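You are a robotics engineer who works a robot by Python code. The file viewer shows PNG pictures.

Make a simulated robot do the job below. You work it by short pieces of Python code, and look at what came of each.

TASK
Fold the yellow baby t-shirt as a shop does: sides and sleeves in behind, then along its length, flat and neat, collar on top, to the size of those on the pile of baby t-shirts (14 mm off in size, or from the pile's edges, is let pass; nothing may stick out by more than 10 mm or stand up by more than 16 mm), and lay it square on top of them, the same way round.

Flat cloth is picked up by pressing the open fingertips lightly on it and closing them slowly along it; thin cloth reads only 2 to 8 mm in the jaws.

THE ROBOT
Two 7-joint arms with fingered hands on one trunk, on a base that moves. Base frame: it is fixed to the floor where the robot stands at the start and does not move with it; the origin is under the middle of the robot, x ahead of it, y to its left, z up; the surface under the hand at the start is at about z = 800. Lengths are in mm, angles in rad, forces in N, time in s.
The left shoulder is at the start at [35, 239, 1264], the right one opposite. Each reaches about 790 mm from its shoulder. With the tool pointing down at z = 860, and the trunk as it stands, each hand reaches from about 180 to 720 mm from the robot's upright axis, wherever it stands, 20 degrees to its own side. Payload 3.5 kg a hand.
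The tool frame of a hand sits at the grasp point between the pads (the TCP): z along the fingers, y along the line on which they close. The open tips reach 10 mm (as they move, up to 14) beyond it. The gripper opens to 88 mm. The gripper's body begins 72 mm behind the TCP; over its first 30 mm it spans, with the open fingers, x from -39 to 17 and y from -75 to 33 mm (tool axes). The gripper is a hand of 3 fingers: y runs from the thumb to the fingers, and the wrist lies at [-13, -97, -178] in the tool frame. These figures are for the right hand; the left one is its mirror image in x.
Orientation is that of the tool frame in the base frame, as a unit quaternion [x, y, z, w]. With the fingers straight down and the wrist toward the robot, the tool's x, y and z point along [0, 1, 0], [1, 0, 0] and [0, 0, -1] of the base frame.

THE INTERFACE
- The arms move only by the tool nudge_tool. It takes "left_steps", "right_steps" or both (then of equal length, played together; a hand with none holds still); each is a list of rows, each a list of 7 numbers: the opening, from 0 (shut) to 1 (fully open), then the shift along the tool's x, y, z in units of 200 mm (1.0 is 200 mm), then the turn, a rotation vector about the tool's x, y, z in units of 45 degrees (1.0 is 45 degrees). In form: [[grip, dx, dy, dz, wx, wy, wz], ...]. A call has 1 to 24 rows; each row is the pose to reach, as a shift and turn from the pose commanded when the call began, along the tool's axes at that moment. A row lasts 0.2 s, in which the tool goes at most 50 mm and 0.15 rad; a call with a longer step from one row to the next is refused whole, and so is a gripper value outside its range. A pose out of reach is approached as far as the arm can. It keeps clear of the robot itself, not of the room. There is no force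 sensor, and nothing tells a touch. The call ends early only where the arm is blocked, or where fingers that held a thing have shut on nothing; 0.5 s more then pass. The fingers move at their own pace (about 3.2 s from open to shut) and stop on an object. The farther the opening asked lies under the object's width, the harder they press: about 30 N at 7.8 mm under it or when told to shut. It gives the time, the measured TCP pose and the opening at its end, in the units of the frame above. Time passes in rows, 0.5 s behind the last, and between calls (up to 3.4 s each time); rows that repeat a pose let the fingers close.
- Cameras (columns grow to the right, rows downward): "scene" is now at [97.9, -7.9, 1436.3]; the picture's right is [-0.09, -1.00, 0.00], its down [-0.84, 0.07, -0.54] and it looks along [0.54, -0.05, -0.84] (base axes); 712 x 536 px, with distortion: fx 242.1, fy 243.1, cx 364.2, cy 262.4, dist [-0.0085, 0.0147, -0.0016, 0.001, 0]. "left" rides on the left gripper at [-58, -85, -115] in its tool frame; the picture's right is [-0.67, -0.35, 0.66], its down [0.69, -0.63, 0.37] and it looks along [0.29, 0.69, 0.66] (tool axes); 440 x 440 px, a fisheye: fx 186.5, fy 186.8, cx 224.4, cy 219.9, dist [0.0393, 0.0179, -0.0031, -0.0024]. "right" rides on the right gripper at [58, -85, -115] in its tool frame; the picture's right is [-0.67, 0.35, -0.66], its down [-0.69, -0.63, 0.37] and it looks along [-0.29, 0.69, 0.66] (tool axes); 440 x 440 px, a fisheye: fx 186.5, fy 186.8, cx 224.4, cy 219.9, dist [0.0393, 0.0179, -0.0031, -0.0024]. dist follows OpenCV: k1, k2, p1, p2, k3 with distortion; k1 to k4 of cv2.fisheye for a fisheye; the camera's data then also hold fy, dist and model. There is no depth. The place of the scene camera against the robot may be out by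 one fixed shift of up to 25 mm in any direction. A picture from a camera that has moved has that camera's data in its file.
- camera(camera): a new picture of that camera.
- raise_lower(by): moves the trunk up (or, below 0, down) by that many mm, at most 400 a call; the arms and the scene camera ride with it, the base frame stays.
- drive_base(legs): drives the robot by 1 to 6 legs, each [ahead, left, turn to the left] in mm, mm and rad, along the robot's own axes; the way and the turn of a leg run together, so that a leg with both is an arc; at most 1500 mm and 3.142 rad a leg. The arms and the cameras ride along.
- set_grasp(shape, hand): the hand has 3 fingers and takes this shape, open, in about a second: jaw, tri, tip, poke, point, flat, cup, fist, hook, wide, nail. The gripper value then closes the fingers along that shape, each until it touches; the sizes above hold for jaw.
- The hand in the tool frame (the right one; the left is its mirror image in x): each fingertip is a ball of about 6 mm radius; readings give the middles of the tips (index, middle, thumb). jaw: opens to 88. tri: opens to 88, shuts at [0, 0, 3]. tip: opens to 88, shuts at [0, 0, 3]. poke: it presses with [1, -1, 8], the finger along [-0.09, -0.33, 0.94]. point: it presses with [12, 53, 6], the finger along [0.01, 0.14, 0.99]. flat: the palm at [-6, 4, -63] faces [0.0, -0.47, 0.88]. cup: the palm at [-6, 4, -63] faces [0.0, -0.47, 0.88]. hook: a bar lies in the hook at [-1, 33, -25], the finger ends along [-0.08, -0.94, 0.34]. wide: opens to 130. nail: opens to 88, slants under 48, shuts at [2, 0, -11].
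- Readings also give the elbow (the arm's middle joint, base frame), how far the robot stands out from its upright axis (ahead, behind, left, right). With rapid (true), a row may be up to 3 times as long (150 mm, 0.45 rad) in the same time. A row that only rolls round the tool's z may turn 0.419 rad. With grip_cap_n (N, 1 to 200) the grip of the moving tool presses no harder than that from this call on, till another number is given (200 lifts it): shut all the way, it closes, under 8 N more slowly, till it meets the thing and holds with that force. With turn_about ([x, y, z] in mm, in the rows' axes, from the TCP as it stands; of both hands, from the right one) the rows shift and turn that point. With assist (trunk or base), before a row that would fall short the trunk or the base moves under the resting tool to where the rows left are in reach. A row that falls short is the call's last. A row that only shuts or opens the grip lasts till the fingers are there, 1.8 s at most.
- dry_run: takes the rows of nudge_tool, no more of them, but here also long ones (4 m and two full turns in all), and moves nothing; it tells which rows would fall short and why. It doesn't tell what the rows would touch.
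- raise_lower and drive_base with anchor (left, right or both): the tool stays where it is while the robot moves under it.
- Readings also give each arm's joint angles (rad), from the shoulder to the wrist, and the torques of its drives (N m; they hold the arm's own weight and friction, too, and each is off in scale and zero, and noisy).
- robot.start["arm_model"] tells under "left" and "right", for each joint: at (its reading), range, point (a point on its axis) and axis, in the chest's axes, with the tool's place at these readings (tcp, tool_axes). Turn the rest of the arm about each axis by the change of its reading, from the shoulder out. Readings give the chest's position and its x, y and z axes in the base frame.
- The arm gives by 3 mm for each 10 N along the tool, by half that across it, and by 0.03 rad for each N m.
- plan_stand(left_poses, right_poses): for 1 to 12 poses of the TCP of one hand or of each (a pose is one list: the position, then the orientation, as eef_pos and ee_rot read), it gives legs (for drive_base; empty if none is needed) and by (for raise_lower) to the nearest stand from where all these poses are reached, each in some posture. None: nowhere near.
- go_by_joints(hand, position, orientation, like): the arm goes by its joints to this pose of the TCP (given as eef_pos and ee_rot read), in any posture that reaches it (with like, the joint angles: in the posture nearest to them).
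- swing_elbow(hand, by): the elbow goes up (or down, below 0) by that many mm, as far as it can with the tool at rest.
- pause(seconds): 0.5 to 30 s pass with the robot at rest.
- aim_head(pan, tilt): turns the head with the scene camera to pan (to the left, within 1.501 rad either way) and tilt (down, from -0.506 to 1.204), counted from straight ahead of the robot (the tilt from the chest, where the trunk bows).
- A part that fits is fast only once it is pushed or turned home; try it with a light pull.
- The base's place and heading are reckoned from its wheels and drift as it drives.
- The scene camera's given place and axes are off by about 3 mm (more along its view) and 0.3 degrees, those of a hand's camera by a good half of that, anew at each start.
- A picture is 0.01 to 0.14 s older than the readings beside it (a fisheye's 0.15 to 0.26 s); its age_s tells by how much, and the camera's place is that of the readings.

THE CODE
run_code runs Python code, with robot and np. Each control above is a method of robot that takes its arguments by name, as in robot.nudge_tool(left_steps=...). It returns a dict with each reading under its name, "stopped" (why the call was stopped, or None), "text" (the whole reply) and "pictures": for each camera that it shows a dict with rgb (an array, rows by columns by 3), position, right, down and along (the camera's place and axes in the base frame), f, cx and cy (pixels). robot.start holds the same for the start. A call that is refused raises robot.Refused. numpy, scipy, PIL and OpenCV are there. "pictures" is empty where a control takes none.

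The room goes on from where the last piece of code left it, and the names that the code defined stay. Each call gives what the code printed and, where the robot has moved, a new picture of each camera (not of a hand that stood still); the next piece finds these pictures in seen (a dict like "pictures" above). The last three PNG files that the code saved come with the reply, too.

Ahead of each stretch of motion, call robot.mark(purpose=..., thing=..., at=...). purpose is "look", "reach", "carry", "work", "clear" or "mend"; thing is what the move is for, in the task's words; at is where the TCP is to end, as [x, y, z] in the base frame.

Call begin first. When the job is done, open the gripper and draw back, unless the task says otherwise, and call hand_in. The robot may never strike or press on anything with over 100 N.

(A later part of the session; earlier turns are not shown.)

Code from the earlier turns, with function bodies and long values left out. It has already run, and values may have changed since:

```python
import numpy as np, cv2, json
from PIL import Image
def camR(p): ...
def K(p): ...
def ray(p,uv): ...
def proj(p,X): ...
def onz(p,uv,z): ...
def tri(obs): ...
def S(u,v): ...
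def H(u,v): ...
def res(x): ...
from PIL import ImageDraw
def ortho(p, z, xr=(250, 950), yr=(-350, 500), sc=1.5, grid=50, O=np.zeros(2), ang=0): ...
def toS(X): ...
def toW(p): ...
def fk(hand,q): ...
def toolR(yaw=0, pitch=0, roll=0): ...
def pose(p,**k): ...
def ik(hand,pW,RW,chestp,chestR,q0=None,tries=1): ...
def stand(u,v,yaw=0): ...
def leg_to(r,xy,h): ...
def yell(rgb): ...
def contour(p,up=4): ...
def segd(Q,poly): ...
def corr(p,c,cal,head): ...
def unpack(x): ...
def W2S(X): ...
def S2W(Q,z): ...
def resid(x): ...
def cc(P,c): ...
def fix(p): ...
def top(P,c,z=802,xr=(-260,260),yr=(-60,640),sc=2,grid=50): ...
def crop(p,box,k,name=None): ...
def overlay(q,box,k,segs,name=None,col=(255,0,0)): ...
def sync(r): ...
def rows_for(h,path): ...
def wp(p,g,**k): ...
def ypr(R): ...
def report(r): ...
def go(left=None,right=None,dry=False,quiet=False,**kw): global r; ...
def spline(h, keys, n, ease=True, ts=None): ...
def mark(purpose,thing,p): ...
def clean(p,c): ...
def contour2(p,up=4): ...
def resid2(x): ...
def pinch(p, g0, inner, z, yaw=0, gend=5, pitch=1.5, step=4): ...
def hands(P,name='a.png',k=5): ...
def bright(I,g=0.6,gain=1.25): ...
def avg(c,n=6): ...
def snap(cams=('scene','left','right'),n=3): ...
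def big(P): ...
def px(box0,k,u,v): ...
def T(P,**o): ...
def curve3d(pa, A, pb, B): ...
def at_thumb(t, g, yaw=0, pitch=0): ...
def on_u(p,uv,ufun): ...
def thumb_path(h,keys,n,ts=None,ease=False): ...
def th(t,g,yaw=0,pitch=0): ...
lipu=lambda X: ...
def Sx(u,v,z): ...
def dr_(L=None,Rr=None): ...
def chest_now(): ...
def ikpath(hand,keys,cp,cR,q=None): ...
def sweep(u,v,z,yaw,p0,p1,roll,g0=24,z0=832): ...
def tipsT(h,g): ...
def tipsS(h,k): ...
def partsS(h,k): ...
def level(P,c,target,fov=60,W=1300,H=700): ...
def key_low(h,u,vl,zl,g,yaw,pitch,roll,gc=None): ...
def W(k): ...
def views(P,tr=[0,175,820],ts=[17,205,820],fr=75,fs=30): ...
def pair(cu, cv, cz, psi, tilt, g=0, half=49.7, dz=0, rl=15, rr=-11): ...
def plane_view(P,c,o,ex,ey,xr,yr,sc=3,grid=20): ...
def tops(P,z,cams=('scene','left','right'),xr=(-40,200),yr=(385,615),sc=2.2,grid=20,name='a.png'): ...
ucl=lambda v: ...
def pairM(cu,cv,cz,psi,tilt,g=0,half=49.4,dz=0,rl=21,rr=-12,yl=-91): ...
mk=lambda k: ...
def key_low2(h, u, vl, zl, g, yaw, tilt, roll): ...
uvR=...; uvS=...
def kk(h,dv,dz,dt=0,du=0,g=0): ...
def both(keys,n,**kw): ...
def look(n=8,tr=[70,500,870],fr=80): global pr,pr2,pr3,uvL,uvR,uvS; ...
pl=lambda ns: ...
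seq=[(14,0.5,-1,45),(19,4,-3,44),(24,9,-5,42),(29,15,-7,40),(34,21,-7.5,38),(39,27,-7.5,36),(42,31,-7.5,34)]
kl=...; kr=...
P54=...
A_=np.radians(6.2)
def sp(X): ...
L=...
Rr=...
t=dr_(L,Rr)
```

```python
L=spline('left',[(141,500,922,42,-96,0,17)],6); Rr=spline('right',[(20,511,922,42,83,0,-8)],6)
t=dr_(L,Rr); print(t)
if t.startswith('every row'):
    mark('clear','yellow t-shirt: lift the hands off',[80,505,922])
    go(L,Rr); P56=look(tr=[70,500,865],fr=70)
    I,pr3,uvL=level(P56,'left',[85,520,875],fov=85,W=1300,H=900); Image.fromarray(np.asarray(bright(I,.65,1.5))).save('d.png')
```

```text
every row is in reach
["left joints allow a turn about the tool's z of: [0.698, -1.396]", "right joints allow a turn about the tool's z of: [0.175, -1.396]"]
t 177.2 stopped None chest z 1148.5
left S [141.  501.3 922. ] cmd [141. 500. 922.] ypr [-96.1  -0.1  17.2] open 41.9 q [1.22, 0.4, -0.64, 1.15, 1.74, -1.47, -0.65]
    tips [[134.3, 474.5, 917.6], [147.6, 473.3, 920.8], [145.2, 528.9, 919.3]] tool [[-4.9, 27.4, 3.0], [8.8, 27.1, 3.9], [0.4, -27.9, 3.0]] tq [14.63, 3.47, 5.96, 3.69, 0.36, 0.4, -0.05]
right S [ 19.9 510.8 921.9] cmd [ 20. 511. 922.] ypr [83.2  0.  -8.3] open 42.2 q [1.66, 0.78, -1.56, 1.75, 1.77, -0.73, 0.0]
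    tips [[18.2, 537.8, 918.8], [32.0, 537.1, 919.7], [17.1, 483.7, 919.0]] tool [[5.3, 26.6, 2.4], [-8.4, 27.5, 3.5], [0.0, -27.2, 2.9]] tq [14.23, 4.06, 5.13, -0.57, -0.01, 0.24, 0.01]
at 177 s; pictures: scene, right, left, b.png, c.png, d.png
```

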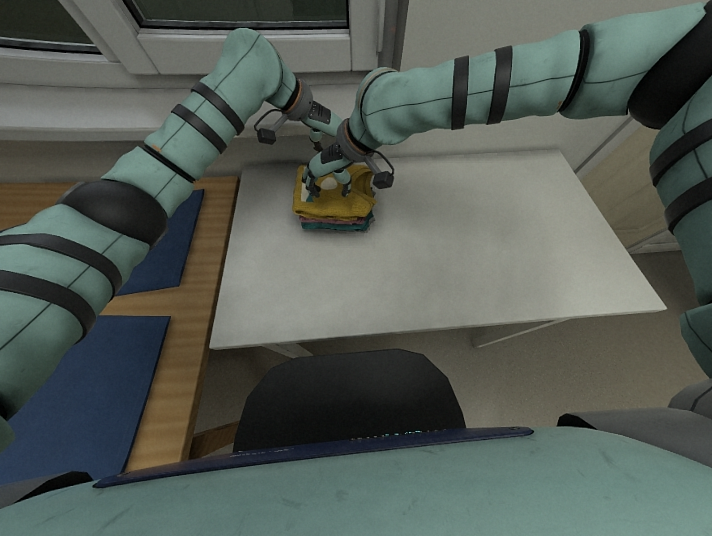

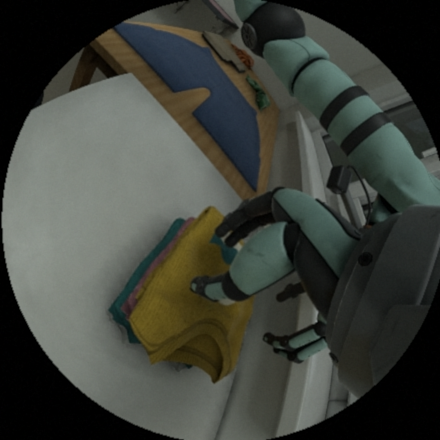

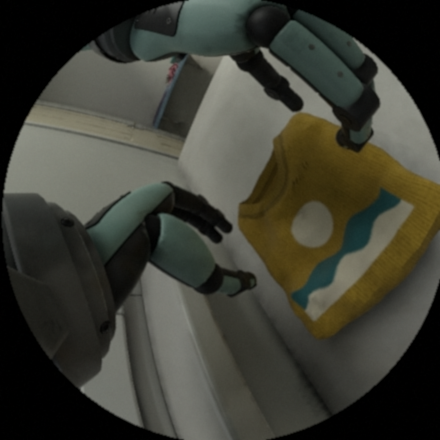

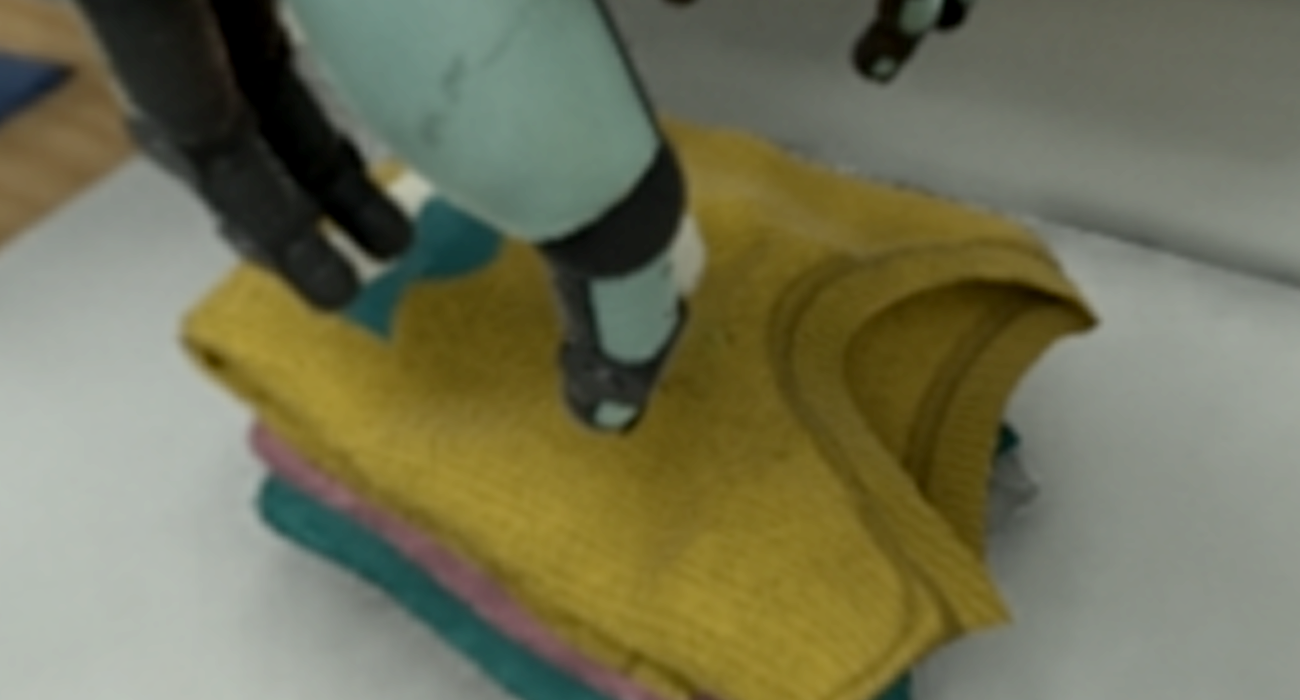

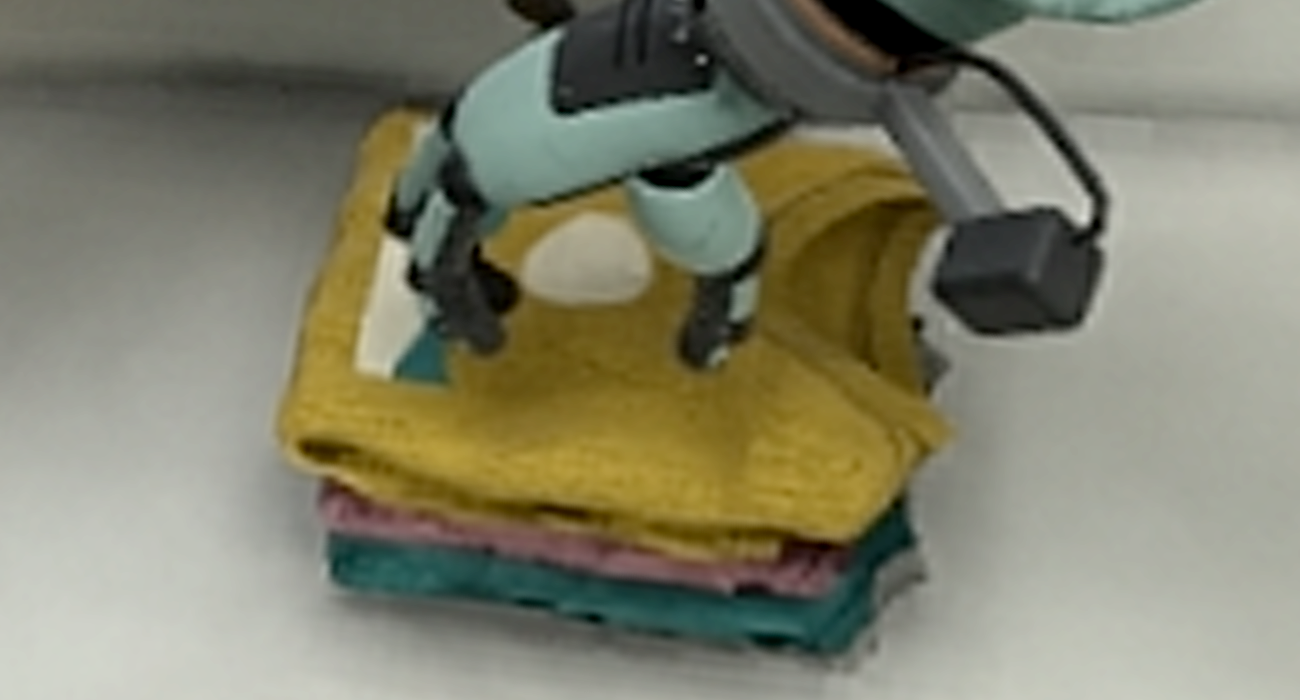

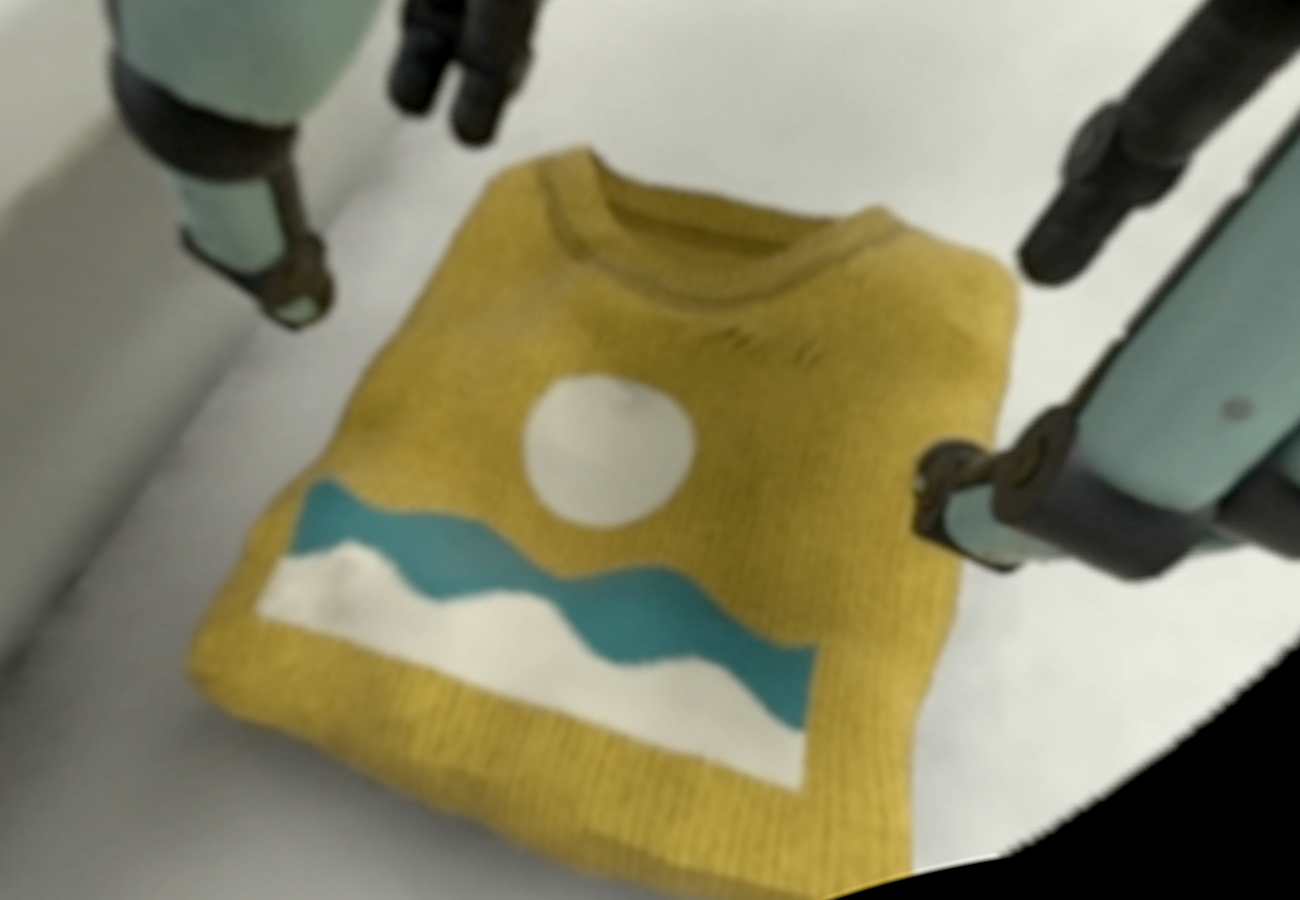

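```python
def M(P,n,**o):
    Y=T(P,**o); print(n,Y[0].round(1),'pile frame',sp(Y[0]),'err',round(float(np.abs(Y[1]).max()),1)); return Y[0]
M(P56,'far tip',left=uvL[147,588],right=uvR[322,1098])
M(P56,'near tip',left=uvL[207,880],right=uvR[622,1011],scene=uvS[437,955])
M(P56,'teal near',left=uvL[646,816],right=uvR[342,389],scene=uvS[385,450])
M(P56,'white near',left=uvL[793,803],scene=uvS[376,356])
M(P56,'white far',left=uvL[615,256],scene=uvS[122,416])
M(P56,'collar front seam',left=uvL[308,697],right=uvR[335,768])
M(P56,'collar front edge',left=uvL[262,712],right=uvR[365,845])
M(P56,'spot -v',left=uvL[374,610],scene=uvS[265,654])
M(P56,'spot +v',left=uvL[528,603],scene=uvS[275,522])
M(P56,'spot near',left=uvL[452,696],scene=uvS[304,592])
M(P56,'spot far',left=uvL[445,523],scene=uvS[212,590])
M(P56,'near fold corner',right=uvR[330,182],scene=uvS[445,282])
M(P56,'far fold corner',left=uvL[665,186],scene=uvS[110,385])
M(P56,'near shoulder',left=uvL[275,1012],scene=uvS[542,852])
tops(P56,872,xr=(-40,200),yr=(390,620),sc=2.2,grid=10,name='b.png')
I,pr4,uvR2=level(P56,'right',[50,450,860],fov=60,W=1300,H=900); Image.fromarray(np.asarray(bright(I,.6,1.5))).save('a.png')
```

```text
far tip [138.2 401.7 856.5] pile frame [ 94.  414.3 856.5] err 1.1
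near tip [ 40.2 409.6 860.7] pile frame [ -4.3 411.6 860.7] err 1.9
teal near [ 41.5 553.9 872.2] pile frame [-18.5 555.1 872.2] err 0.9
white near [ 40.7 580.8 876.6] pile frame [-22.2 581.8 876.6] err 0.1
white far [150.1 577.9 875.7] pile frame [ 86.9 590.7 875.7] err 0.6
collar front seam [ 83.7 474.1 870.7] pile frame [ 32.  480.4 870.7] err 1.7
collar front edge [ 83.9 455.1 868.9] pile frame [ 34.2 461.5 868.9] err 1.5
spot -v [100.3 499.  867.5] pile frame [ 45.8 506.9 867.5] err 2.3
spot +v [ 90.6 539.  868.9] pile frame [ 31.8 545.6 868.9] err 0.4
spot near [ 74.9 517.1 873.6] pile frame [ 18.6 522.1 873.6] err 0.1
spot far [116.5 521.8 869. ] pile frame [ 59.5 531.4 869. ] err 1.7
near fold corner [ 22.  599.5 870.2] pile frame [-42.8 598.4 870.2] err 1.2
far fold corner [161.5 589.8 870.5] pile frame [ 96.9 603.8 870.5] err 0.6
near shoulder [  1.5 439.4 866.7] pile frame [-45.9 437.  866.7] err 4.0
at 177 s; pictures: b.png, a.png
```

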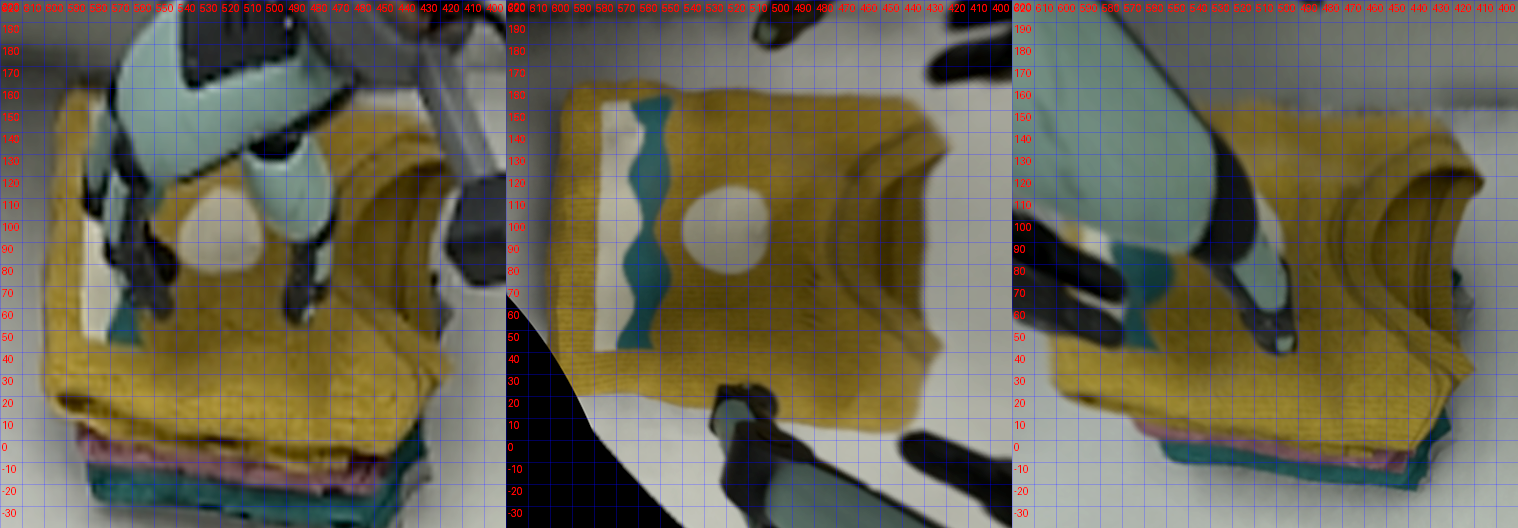

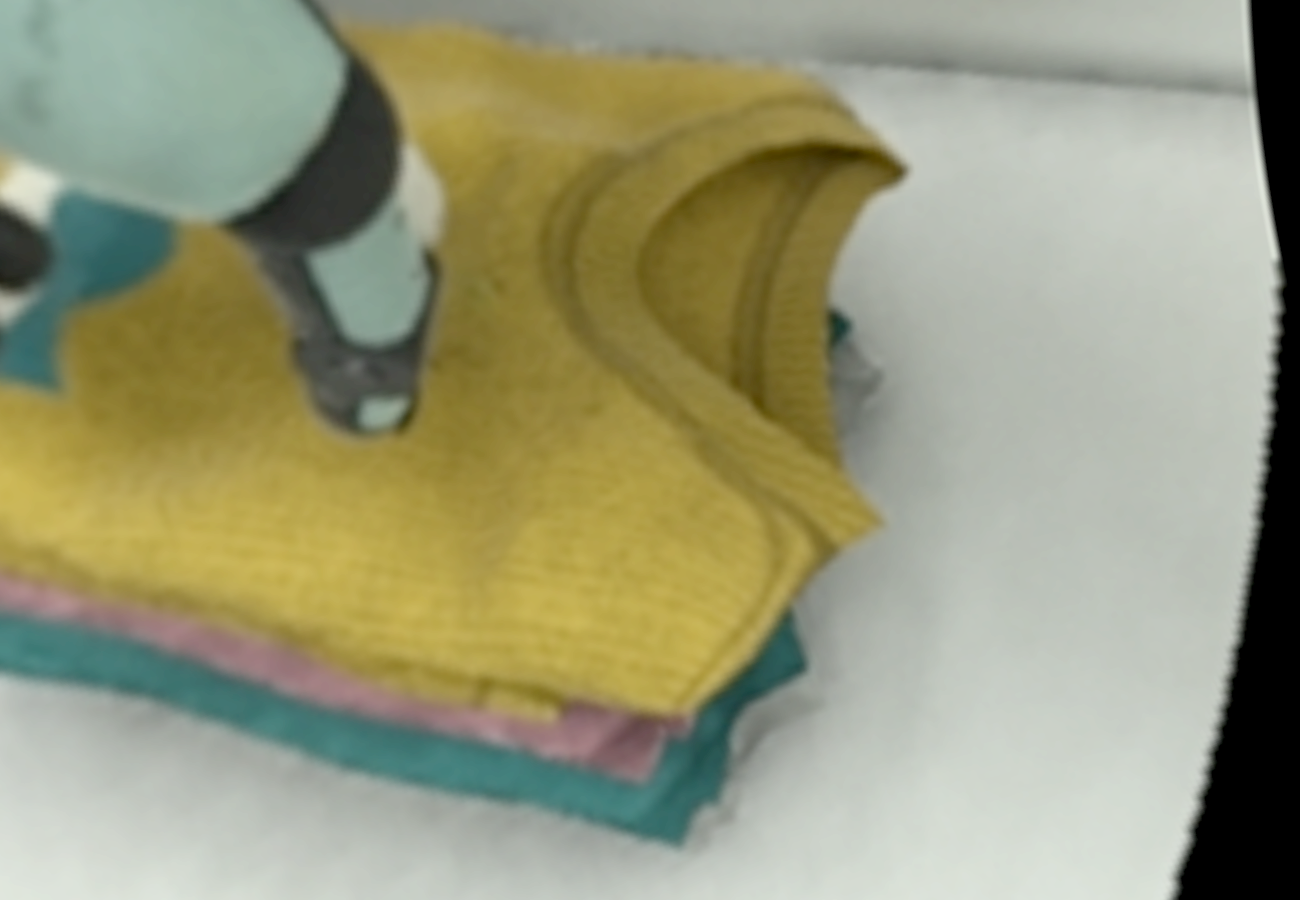

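```python
kL0,_=key_low2('left',142,607,866,42,-95.6,35,21); kR0,_=key_low2('right',44,614,864,43,84.5,35,-13)
print(np.round(kL0,1),np.round(kR0,1))
La=spline('left',[(141,552,922,42,-95.6,10,19),(141,586,905,42,-95.6,26,21),tuple(kL0)],9,ts=[0,.42,.75,1],ease=False)
Ra=spline('right',[(32,561,922,42,84,-10,-11),(43,594,904,43,84.5,-26,-13),tuple(kR0)],9,ts=[0,.42,.75,1],ease=False)
for a,b in zip(La,Ra):
    print(tipsS('left',list(toS(a[0]))+[a[2]]+list(ypr(a[1]))).round()[:,1:].tolist(),tipsS('right',list(toS(b[0]))+[b[2]]+list(ypr(b[1]))).round()[:,1:].tolist())
sL=[(41,603,859.5,39),(39,597,858,43),(36,591,857.8,45),(32,586.5,858.3,45.5),(27.5,584,859,45.5),(23,582.5,860,45),(18.5,581.5,861.5,45),(14.5,581,863,44.5),(12,580.5,864.5,44),(9,580,866,44),(7,579.5,867,44),(7,579.5,867.5,44),(7,579.5,867.5,44),(7,579.5,867.5,44)]
sR=[(43,609,856.5,37),(43,603.5,854,40),(41,598,853.5,42),(37,594.5,854,42.5),(32,592.5,854.5,42),(27,591.5,855.5,42),(22,590.5,857,41.5),(17,590,859,41.5),(12.5,589.5,861.5,41),(9,589,863.5,41),(7,588.5,865,41),(7,588.5,865.5,41),(7,588.5,865.5,41),(7,588.5,865.5,41)]
L=list(La);Rr=list(Ra)
for i,(a,b) in enumerate(zip(sL,sR)):
    k,t=key_low2('left',141,a[1],a[2],a[0],-95.6,a[3],21); k2,t2=key_low2('right',43,b[1],b[2],b[0],84.5,b[3],-13)
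    if i>=9: k[3]=0; k2[3]=0
    L.append(mk(k)); Rr.append(mk(k2)); kl,kr=k,k2
t=dr_(L,Rr); print(t,np.round(kl,1),np.round(kr,1))
```

```text
[142.  585.6 884.   42.  -95.6  35.   21. ] [ 44.  593.9 883.9  43.   84.5 -35.  -13. ]
[[488.0, 917.0], [487.0, 922.0], [542.0, 919.0]] [[552.0, 916.0], [550.0, 919.0], [497.0, 920.0]]
[[502.0, 918.0], [501.0, 923.0], [556.0, 918.0]] [[565.0, 915.0], [564.0, 918.0], [511.0, 922.0]]
[[515.0, 920.0], [515.0, 925.0], [569.0, 916.0]] [[578.0, 914.0], [577.0, 917.0], [523.0, 923.0]]
[[528.0, 921.0], [528.0, 927.0], [582.0, 914.0]] [[589.0, 912.0], [589.0, 915.0], [536.0, 925.0]]
[[543.0, 920.0], [543.0, 925.0], [596.0, 908.0]] [[603.0, 905.0], [603.0, 909.0], [551.0, 923.0]]
[[556.0, 915.0], [557.0, 921.0], [607.0, 898.0]] [[614.0, 895.0], [614.0, 899.0], [563.0, 918.0]]
[[560.0, 910.0], [561.0, 915.0], [610.0, 888.0]] [[616.0, 885.0], [617.0, 889.0], [568.0, 913.0]]
[[561.0, 903.0], [562.0, 908.0], [608.0, 878.0]] [[615.0, 875.0], [616.0, 878.0], [568.0, 906.0]]
[[561.0, 895.0], [563.0, 899.0], [607.0, 866.0]] [[614.0, 864.0], [614.0, 867.0], [569.0, 898.0]]
every row is in reach [141.  573.7 876.5   0.  -95.6  44.   21. ] [ 43.  584.  875.5   0.   84.5 -41.  -13. ]
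at 177 s; pictures: scene
```

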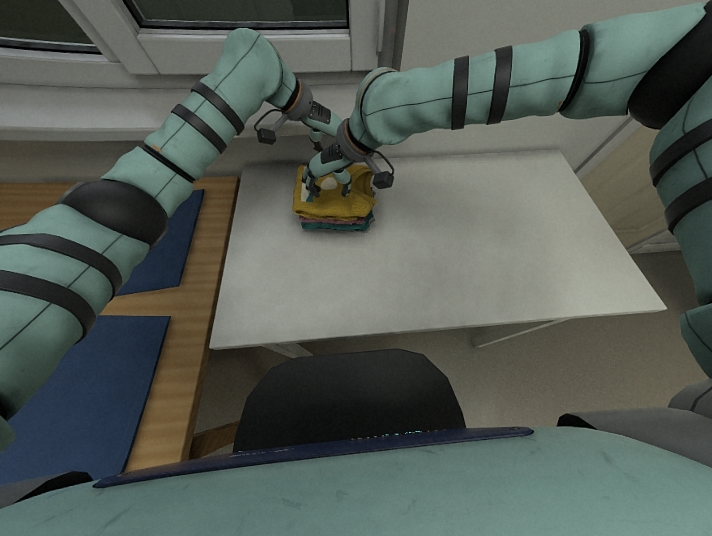

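```python
mark('mend','yellow t-shirt: take the fold end to set the hem at the pile\'s collar edge',(np.array(kl[:3])+kr[:3])/2)
go(L,Rr,grip_cap_n=12)
K0={'left':np.array(kl,float),'right':np.array(kr,float)}
P57=look(tr=[70,510,860],fr=85)
```

```text
["left joints allow a turn about the tool's z of: [0.698, -0.873]", "right joints allow a turn about the tool's z of: [0.524, -0.175]"]
t 183.1 stopped None chest z 1149.0
left S [141.  575.1 876.3] cmd [141.  573.7 876.5] ypr [-95.8  44.3  20.7] open 8.6 q [0.86, 0.36, -0.16, 0.92, 2.31, -1.47, -1.34]
    tips [[135.9, 565.7, 879.2], [150.1, 568.6, 882.9], [140.0, 578.8, 870.4]] tool [[-5.6, 9.1, 3.1], [9.3, 8.6, 2.6], [-1.9, -6.7, 1.1]] tq [13.09, 4.44, 3.64, 5.36, 0.72, 0.21, 0.0]
right S [ 42.6 583.7 875.2] cmd [ 43.  584.  875.5] ypr [ 84.2 -41.1 -13.1] open 9.6 q [1.85, 0.01, -1.76, 0.86, 2.16, -1.44, 0.01]
    tips [[39.4, 588.3, 866.4], [53.6, 590.2, 868.8], [42.0, 576.7, 878.7]] tool [[4.5, 9.0, 2.9], [-10.0, 9.9, 2.2], [0.4, -7.6, 2.0]] tq [15.15, 5.55, 3.07, -2.23, -0.05, -0.14, -0.04]
at 183 s; pictures: scene, right, left, b.png, c.png, d.png
```

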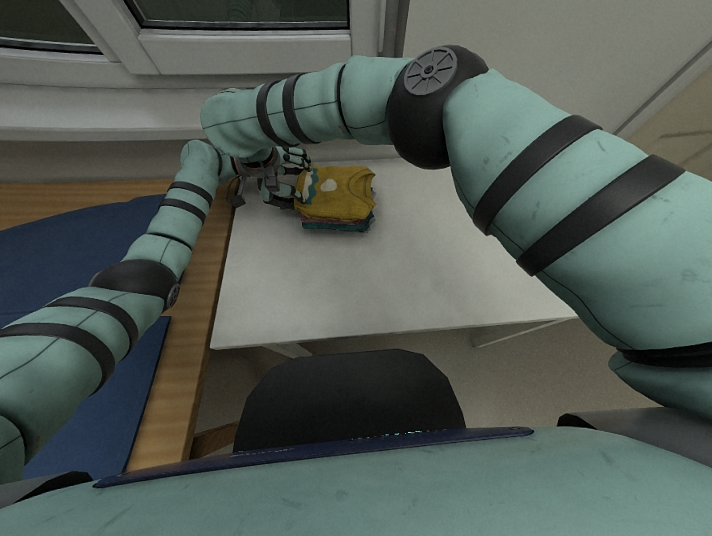

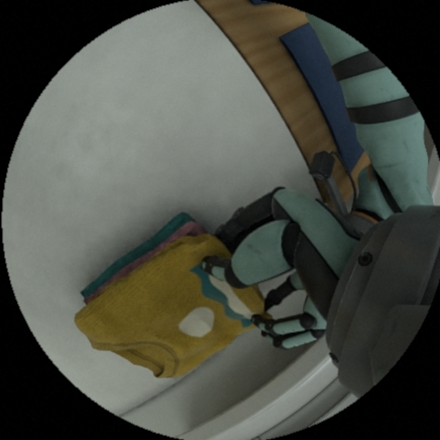

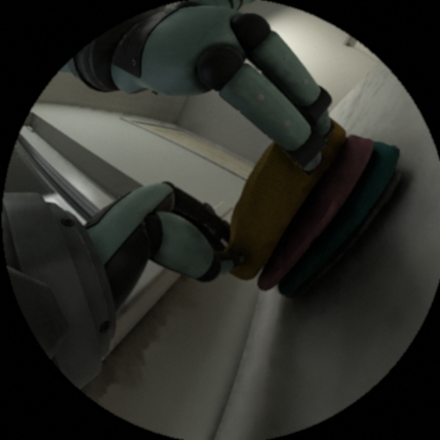

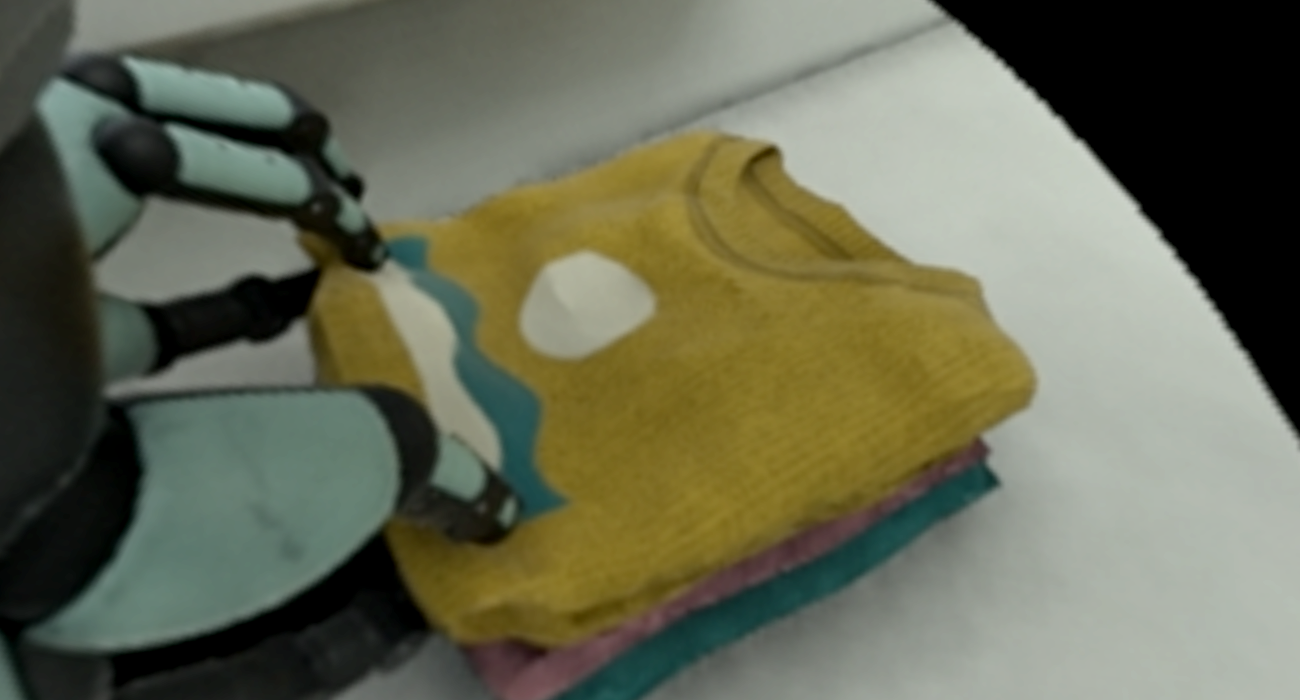

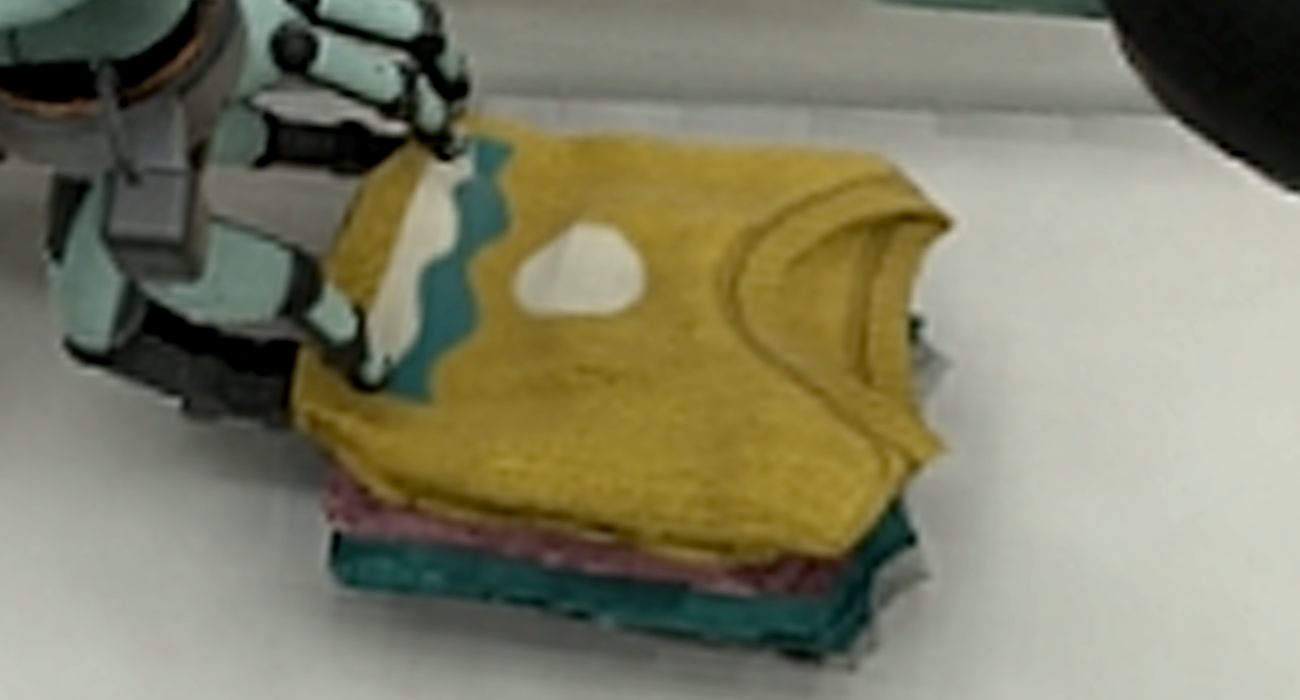

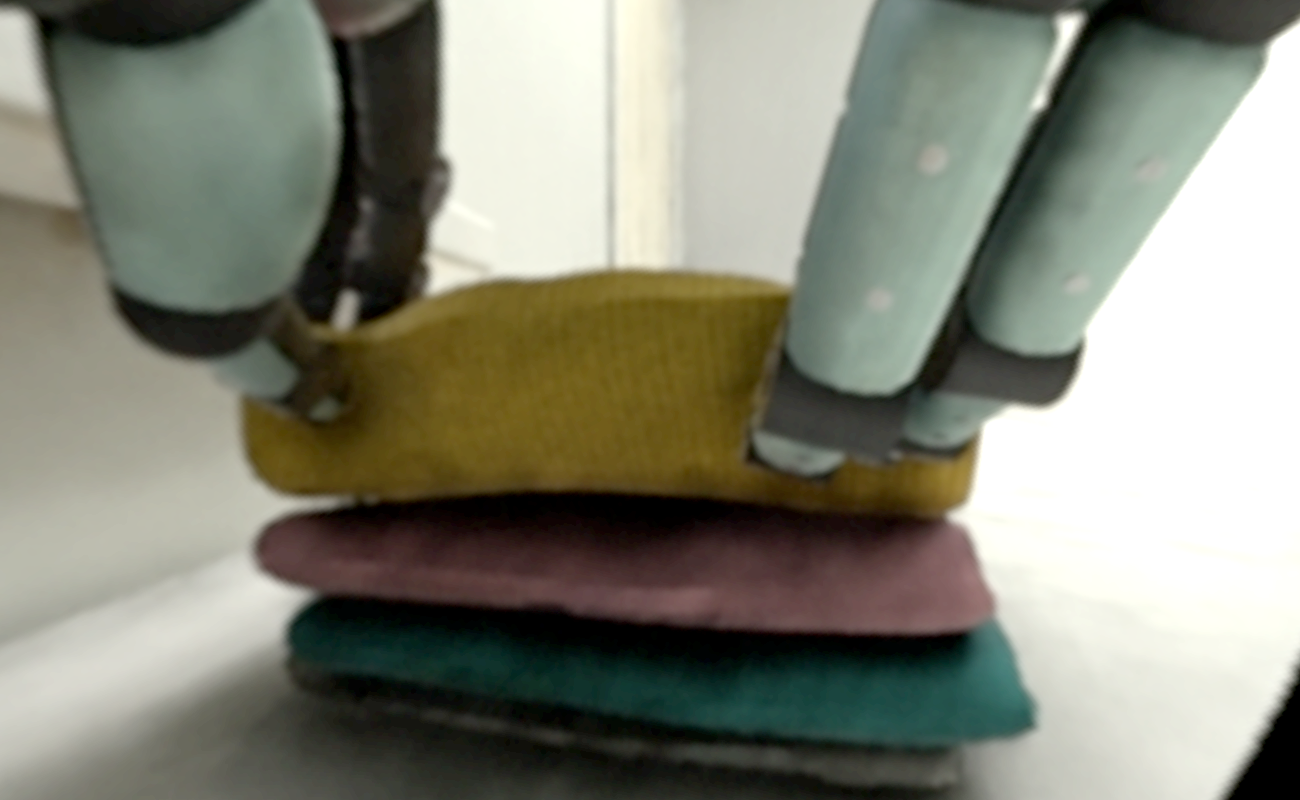

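```python
L,Rr=both([(-10,43,2,0),(-48,85,4,0),(-92,107,5,0),(-145,118,5,0)],13)
t=dr_(L,Rr); print(t)
if t.startswith('every row'):
    mark('mend','yellow t-shirt: lift it so that its hem hangs over the pile\'s collar edge',[78,434,994])
    go(L,Rr); P58=look(tr=[60,440,890],fr=70)
    I,pr3,uvL=level(P58,'left',[80,440,915],fov=90,W=1200,H=900); Image.fromarray(np.asarray(bright(I,.6,1.6))).save('d.png')
```

```text
every row is in reach
["left joints allow a turn about the tool's z of: [2.618, -0.524]", "right joints allow a turn about the tool's z of: [1.396, -0.873]"]
t 186.8 stopped None chest z 1148.4
left S [126.5 429.3 994.5] cmd [126.5 428.7 994.5] ypr [-95.8  49.1  21.1] open 7.6 q [0.97, 0.21, -0.28, 1.22, 2.03, -1.12, -1.06]
    tips [[121.4, 420.1, 998.2], [135.9, 422.9, 1001.8], [126.6, 432.4, 989.5]] tool [[-5.6, 9.1, 3.1], [9.6, 9.1, 3.0], [-0.5, -5.8, 0.8]] tq [13.55, 2.94, 4.2, 5.33, 0.57, 0.43, -0.01]
right S [ 27.8 438.4 993. ] cmd [ 28.5 439.  993.5] ypr [ 84.8 -46.  -12.7] open 7.3 q [2.05, 0.57, -1.75, 1.52, 2.26, -1.58, 0.13]
    tips [[23.9, 442.2, 984.1], [37.3, 443.0, 986.0], [25.6, 431.3, 997.9]] tool [[5.0, 8.8, 2.7], [-8.6, 8.8, 2.9], [2.0, -8.6, 1.5]] tq [14.63, 4.16, 4.26, -2.23, -0.16, -0.12, -0.03]
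at 187 s; pictures: scene, right, left, b.png, c.png, d.png
```

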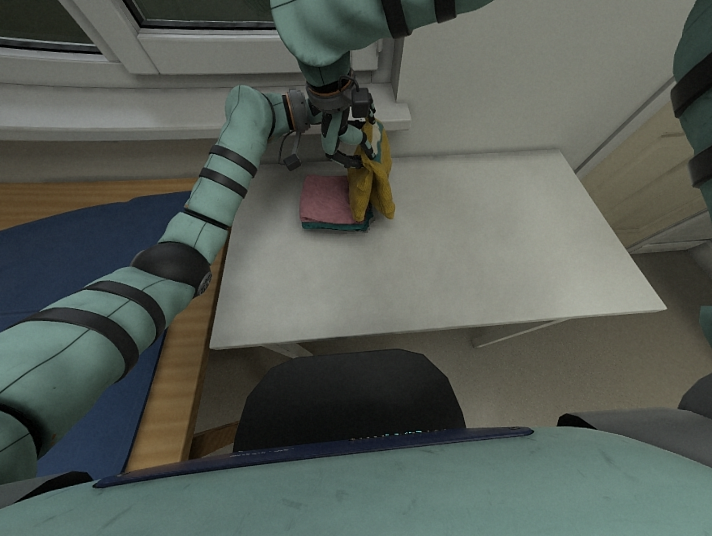

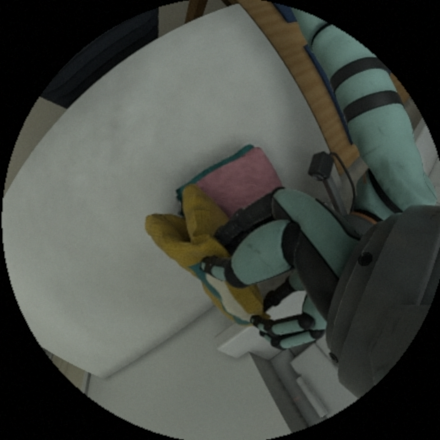

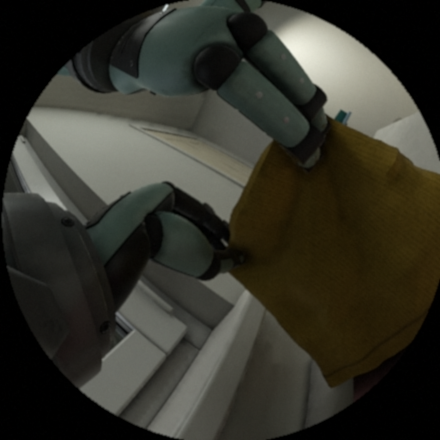

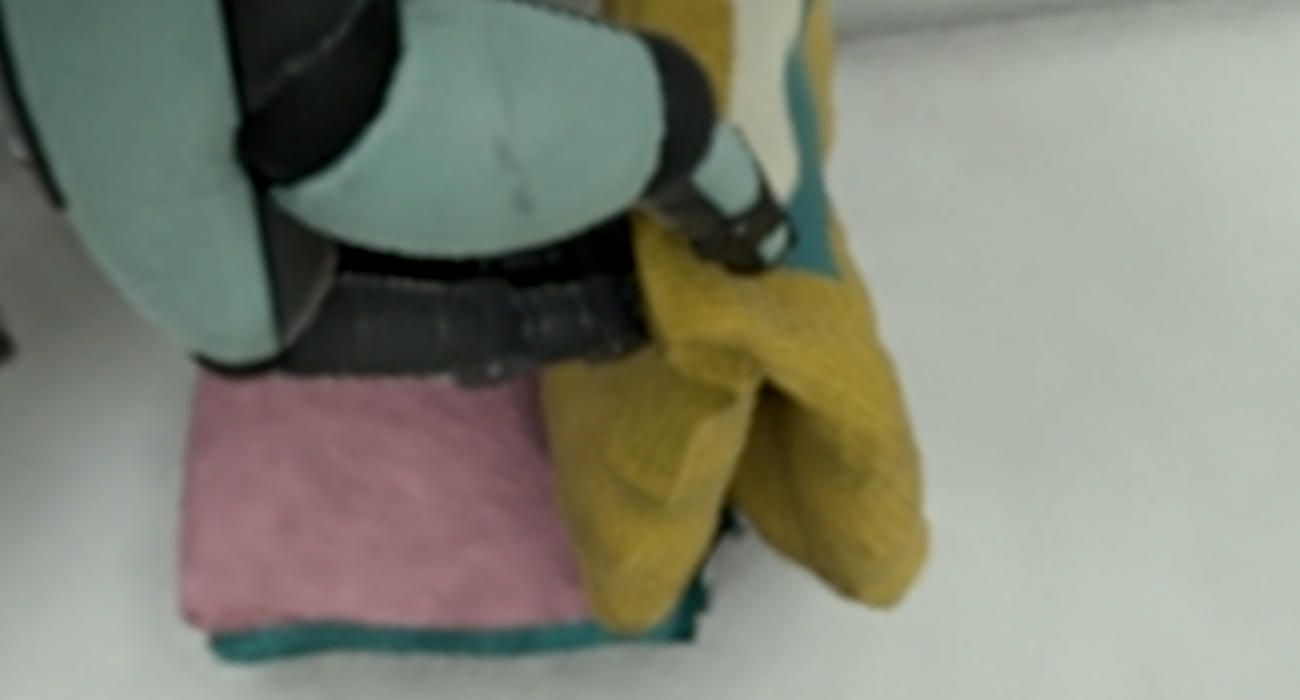

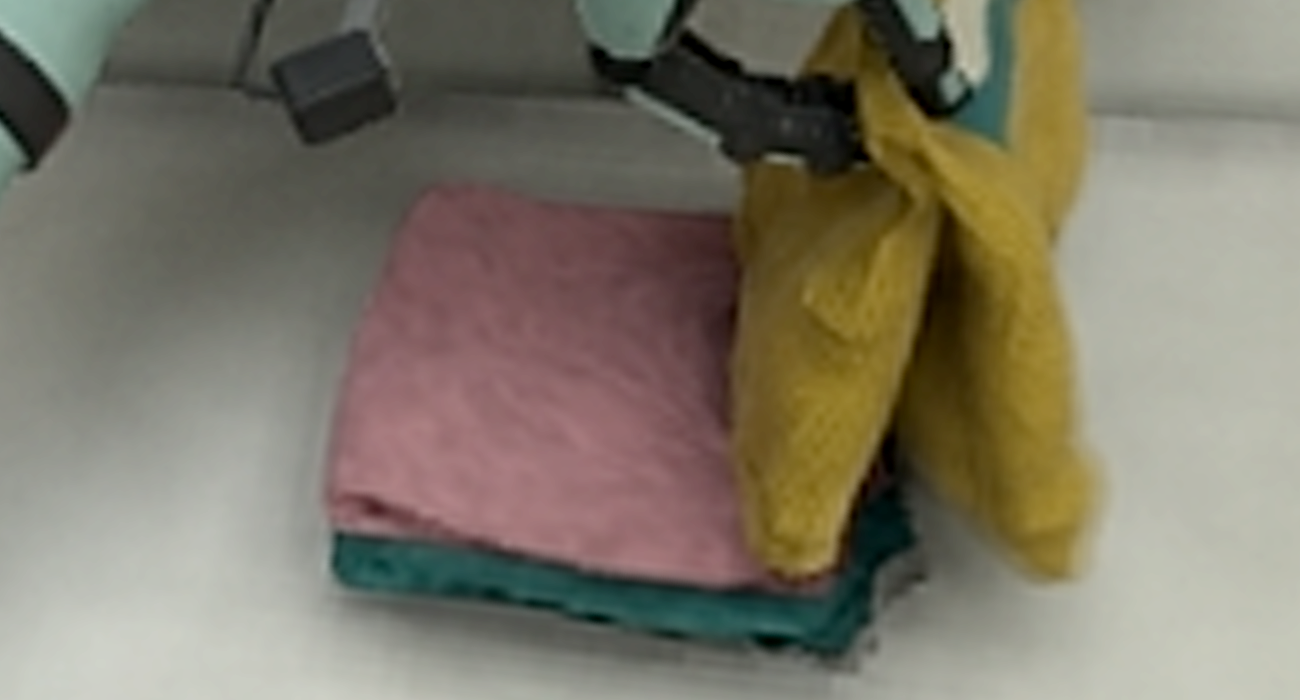

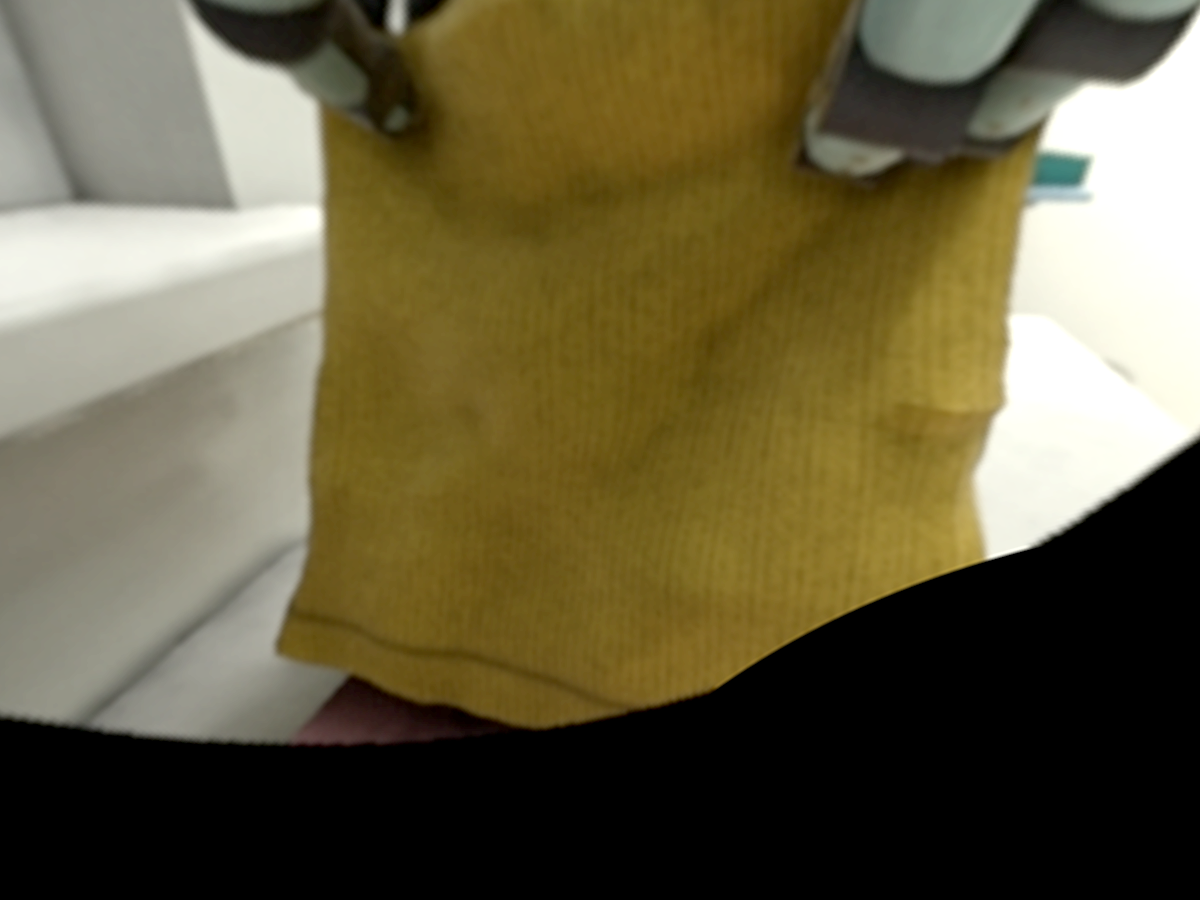

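```python
X={}
for nme,a,b in (('hem near',(630,625),(576,795)),('hem dent',(510,665),(342,855)),('kink',(385,755),(200,930)),('near fold corner',(350,665),(135,868)),('near shoulder',(606,885),(578,1060)),('teal print near',(278,840),(152,1008))):
    X[nme]=T(P58,right=uvR[a],scene=uvS[b]); print(nme,X[nme])
print('hem half',pl(['hem near','hem dent','kink','near fold corner']),'top half',pl(['near shoulder','kink','near fold corner']))
c=fix(cc(P58,'left'))
print(T(P58,left=uvL[652,277],scene=uvS[250,735]))
```

```text
hem near (array([ -9.5, 458.2, 859.8]), [array([-0.5,  0.4]), array([-0.4, -0. ])])
hem dent (array([ -2.1, 447.7, 944.1]), [array([-0.1,  0.1]), array([-0.1,  0. ])])
kink (array([  4.1, 433. , 985.4]), [array([ 0.6, -0.7]), array([ 0.4, -0.1])])
near fold corner (array([   4.1,  448.3, 1003.9]), [array([ 0.8, -0.8]), array([ 0.5, -0.1])])
near shoulder (array([-17.6, 390.2, 874.5]), [array([-0.1,  0.1]), array([-0.1,  0. ])])
teal print near (array([ 20.9, 414.3, 985.9]), [array([ 0.5, -1. ]), array([ 0.5, -0.3])])
hem half 153.51989850871797 top half 144.83920746835452
(array([151. , 474. , 845.4]), [array([19.3,  0.7]), array([ 0.2, -6.8])])
at 187 s; pictures: none, as the robot has not moved
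```

```python
L,Rr=both([(-166,131,6,0),(-200,125,8,1),(-203,106,9,3)],8)
t=dr_(L,Rr); print(t)
if t.startswith('every row'):
    mark('mend','yellow t-shirt: bring its hem before the pile\'s collar edge',[75,376,982])
    go(L,Rr); P59=look(tr=[60,410,890],fr=70)
    I,pr3,uvL=level(P59,'left',[75,400,905],fov=90,W=1200,H=900); Image.fromarray(np.asarray(bright(I,.6,1.6))).save('d.png')
```

```text
every row is in reach
["left joints allow a turn about the tool's z of: [0.873, -0.524]", "right joints allow a turn about the tool's z of: [1.745, -0.873]"]
t 191.2 stopped None chest z 1149.2
left S [123.9 371.3 982.7] cmd [123.7 370.7 982.5] ypr [-95.9  53.   21.4] open 7.6 q [1.0, 0.11, -0.34, 1.08, 2.08, -0.98, -1.24]
    tips [[118.9, 362.4, 987.0], [133.4, 365.4, 990.4], [124.0, 374.1, 977.5]] tool [[-5.6, 9.1, 3.1], [9.6, 9.1, 3.0], [-0.5, -5.8, 0.8]] tq [12.84, 2.08, 3.65, 5.74, 0.54, 0.42, 0.04]
right S [ 25.7 380.1 981.7] cmd [ 25.7 381.  981.5] ypr [ 84.3 -50.  -13.1] open 7.3 q [2.03, 0.69, -1.8, 1.64, 2.2, -1.59, 0.13]
    tips [[21.7, 383.3, 972.5], [35.2, 384.2, 974.4], [23.4, 373.3, 987.1]] tool [[5.0, 8.8, 2.7], [-8.6, 8.8, 2.9], [2.0, -8.6, 1.5]] tq [15.02, 4.81, 4.03, -1.78, -0.16, -0.17, -0.06]
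at 192 s; pictures: scene, right, left, b.png, c.png, d.png
```

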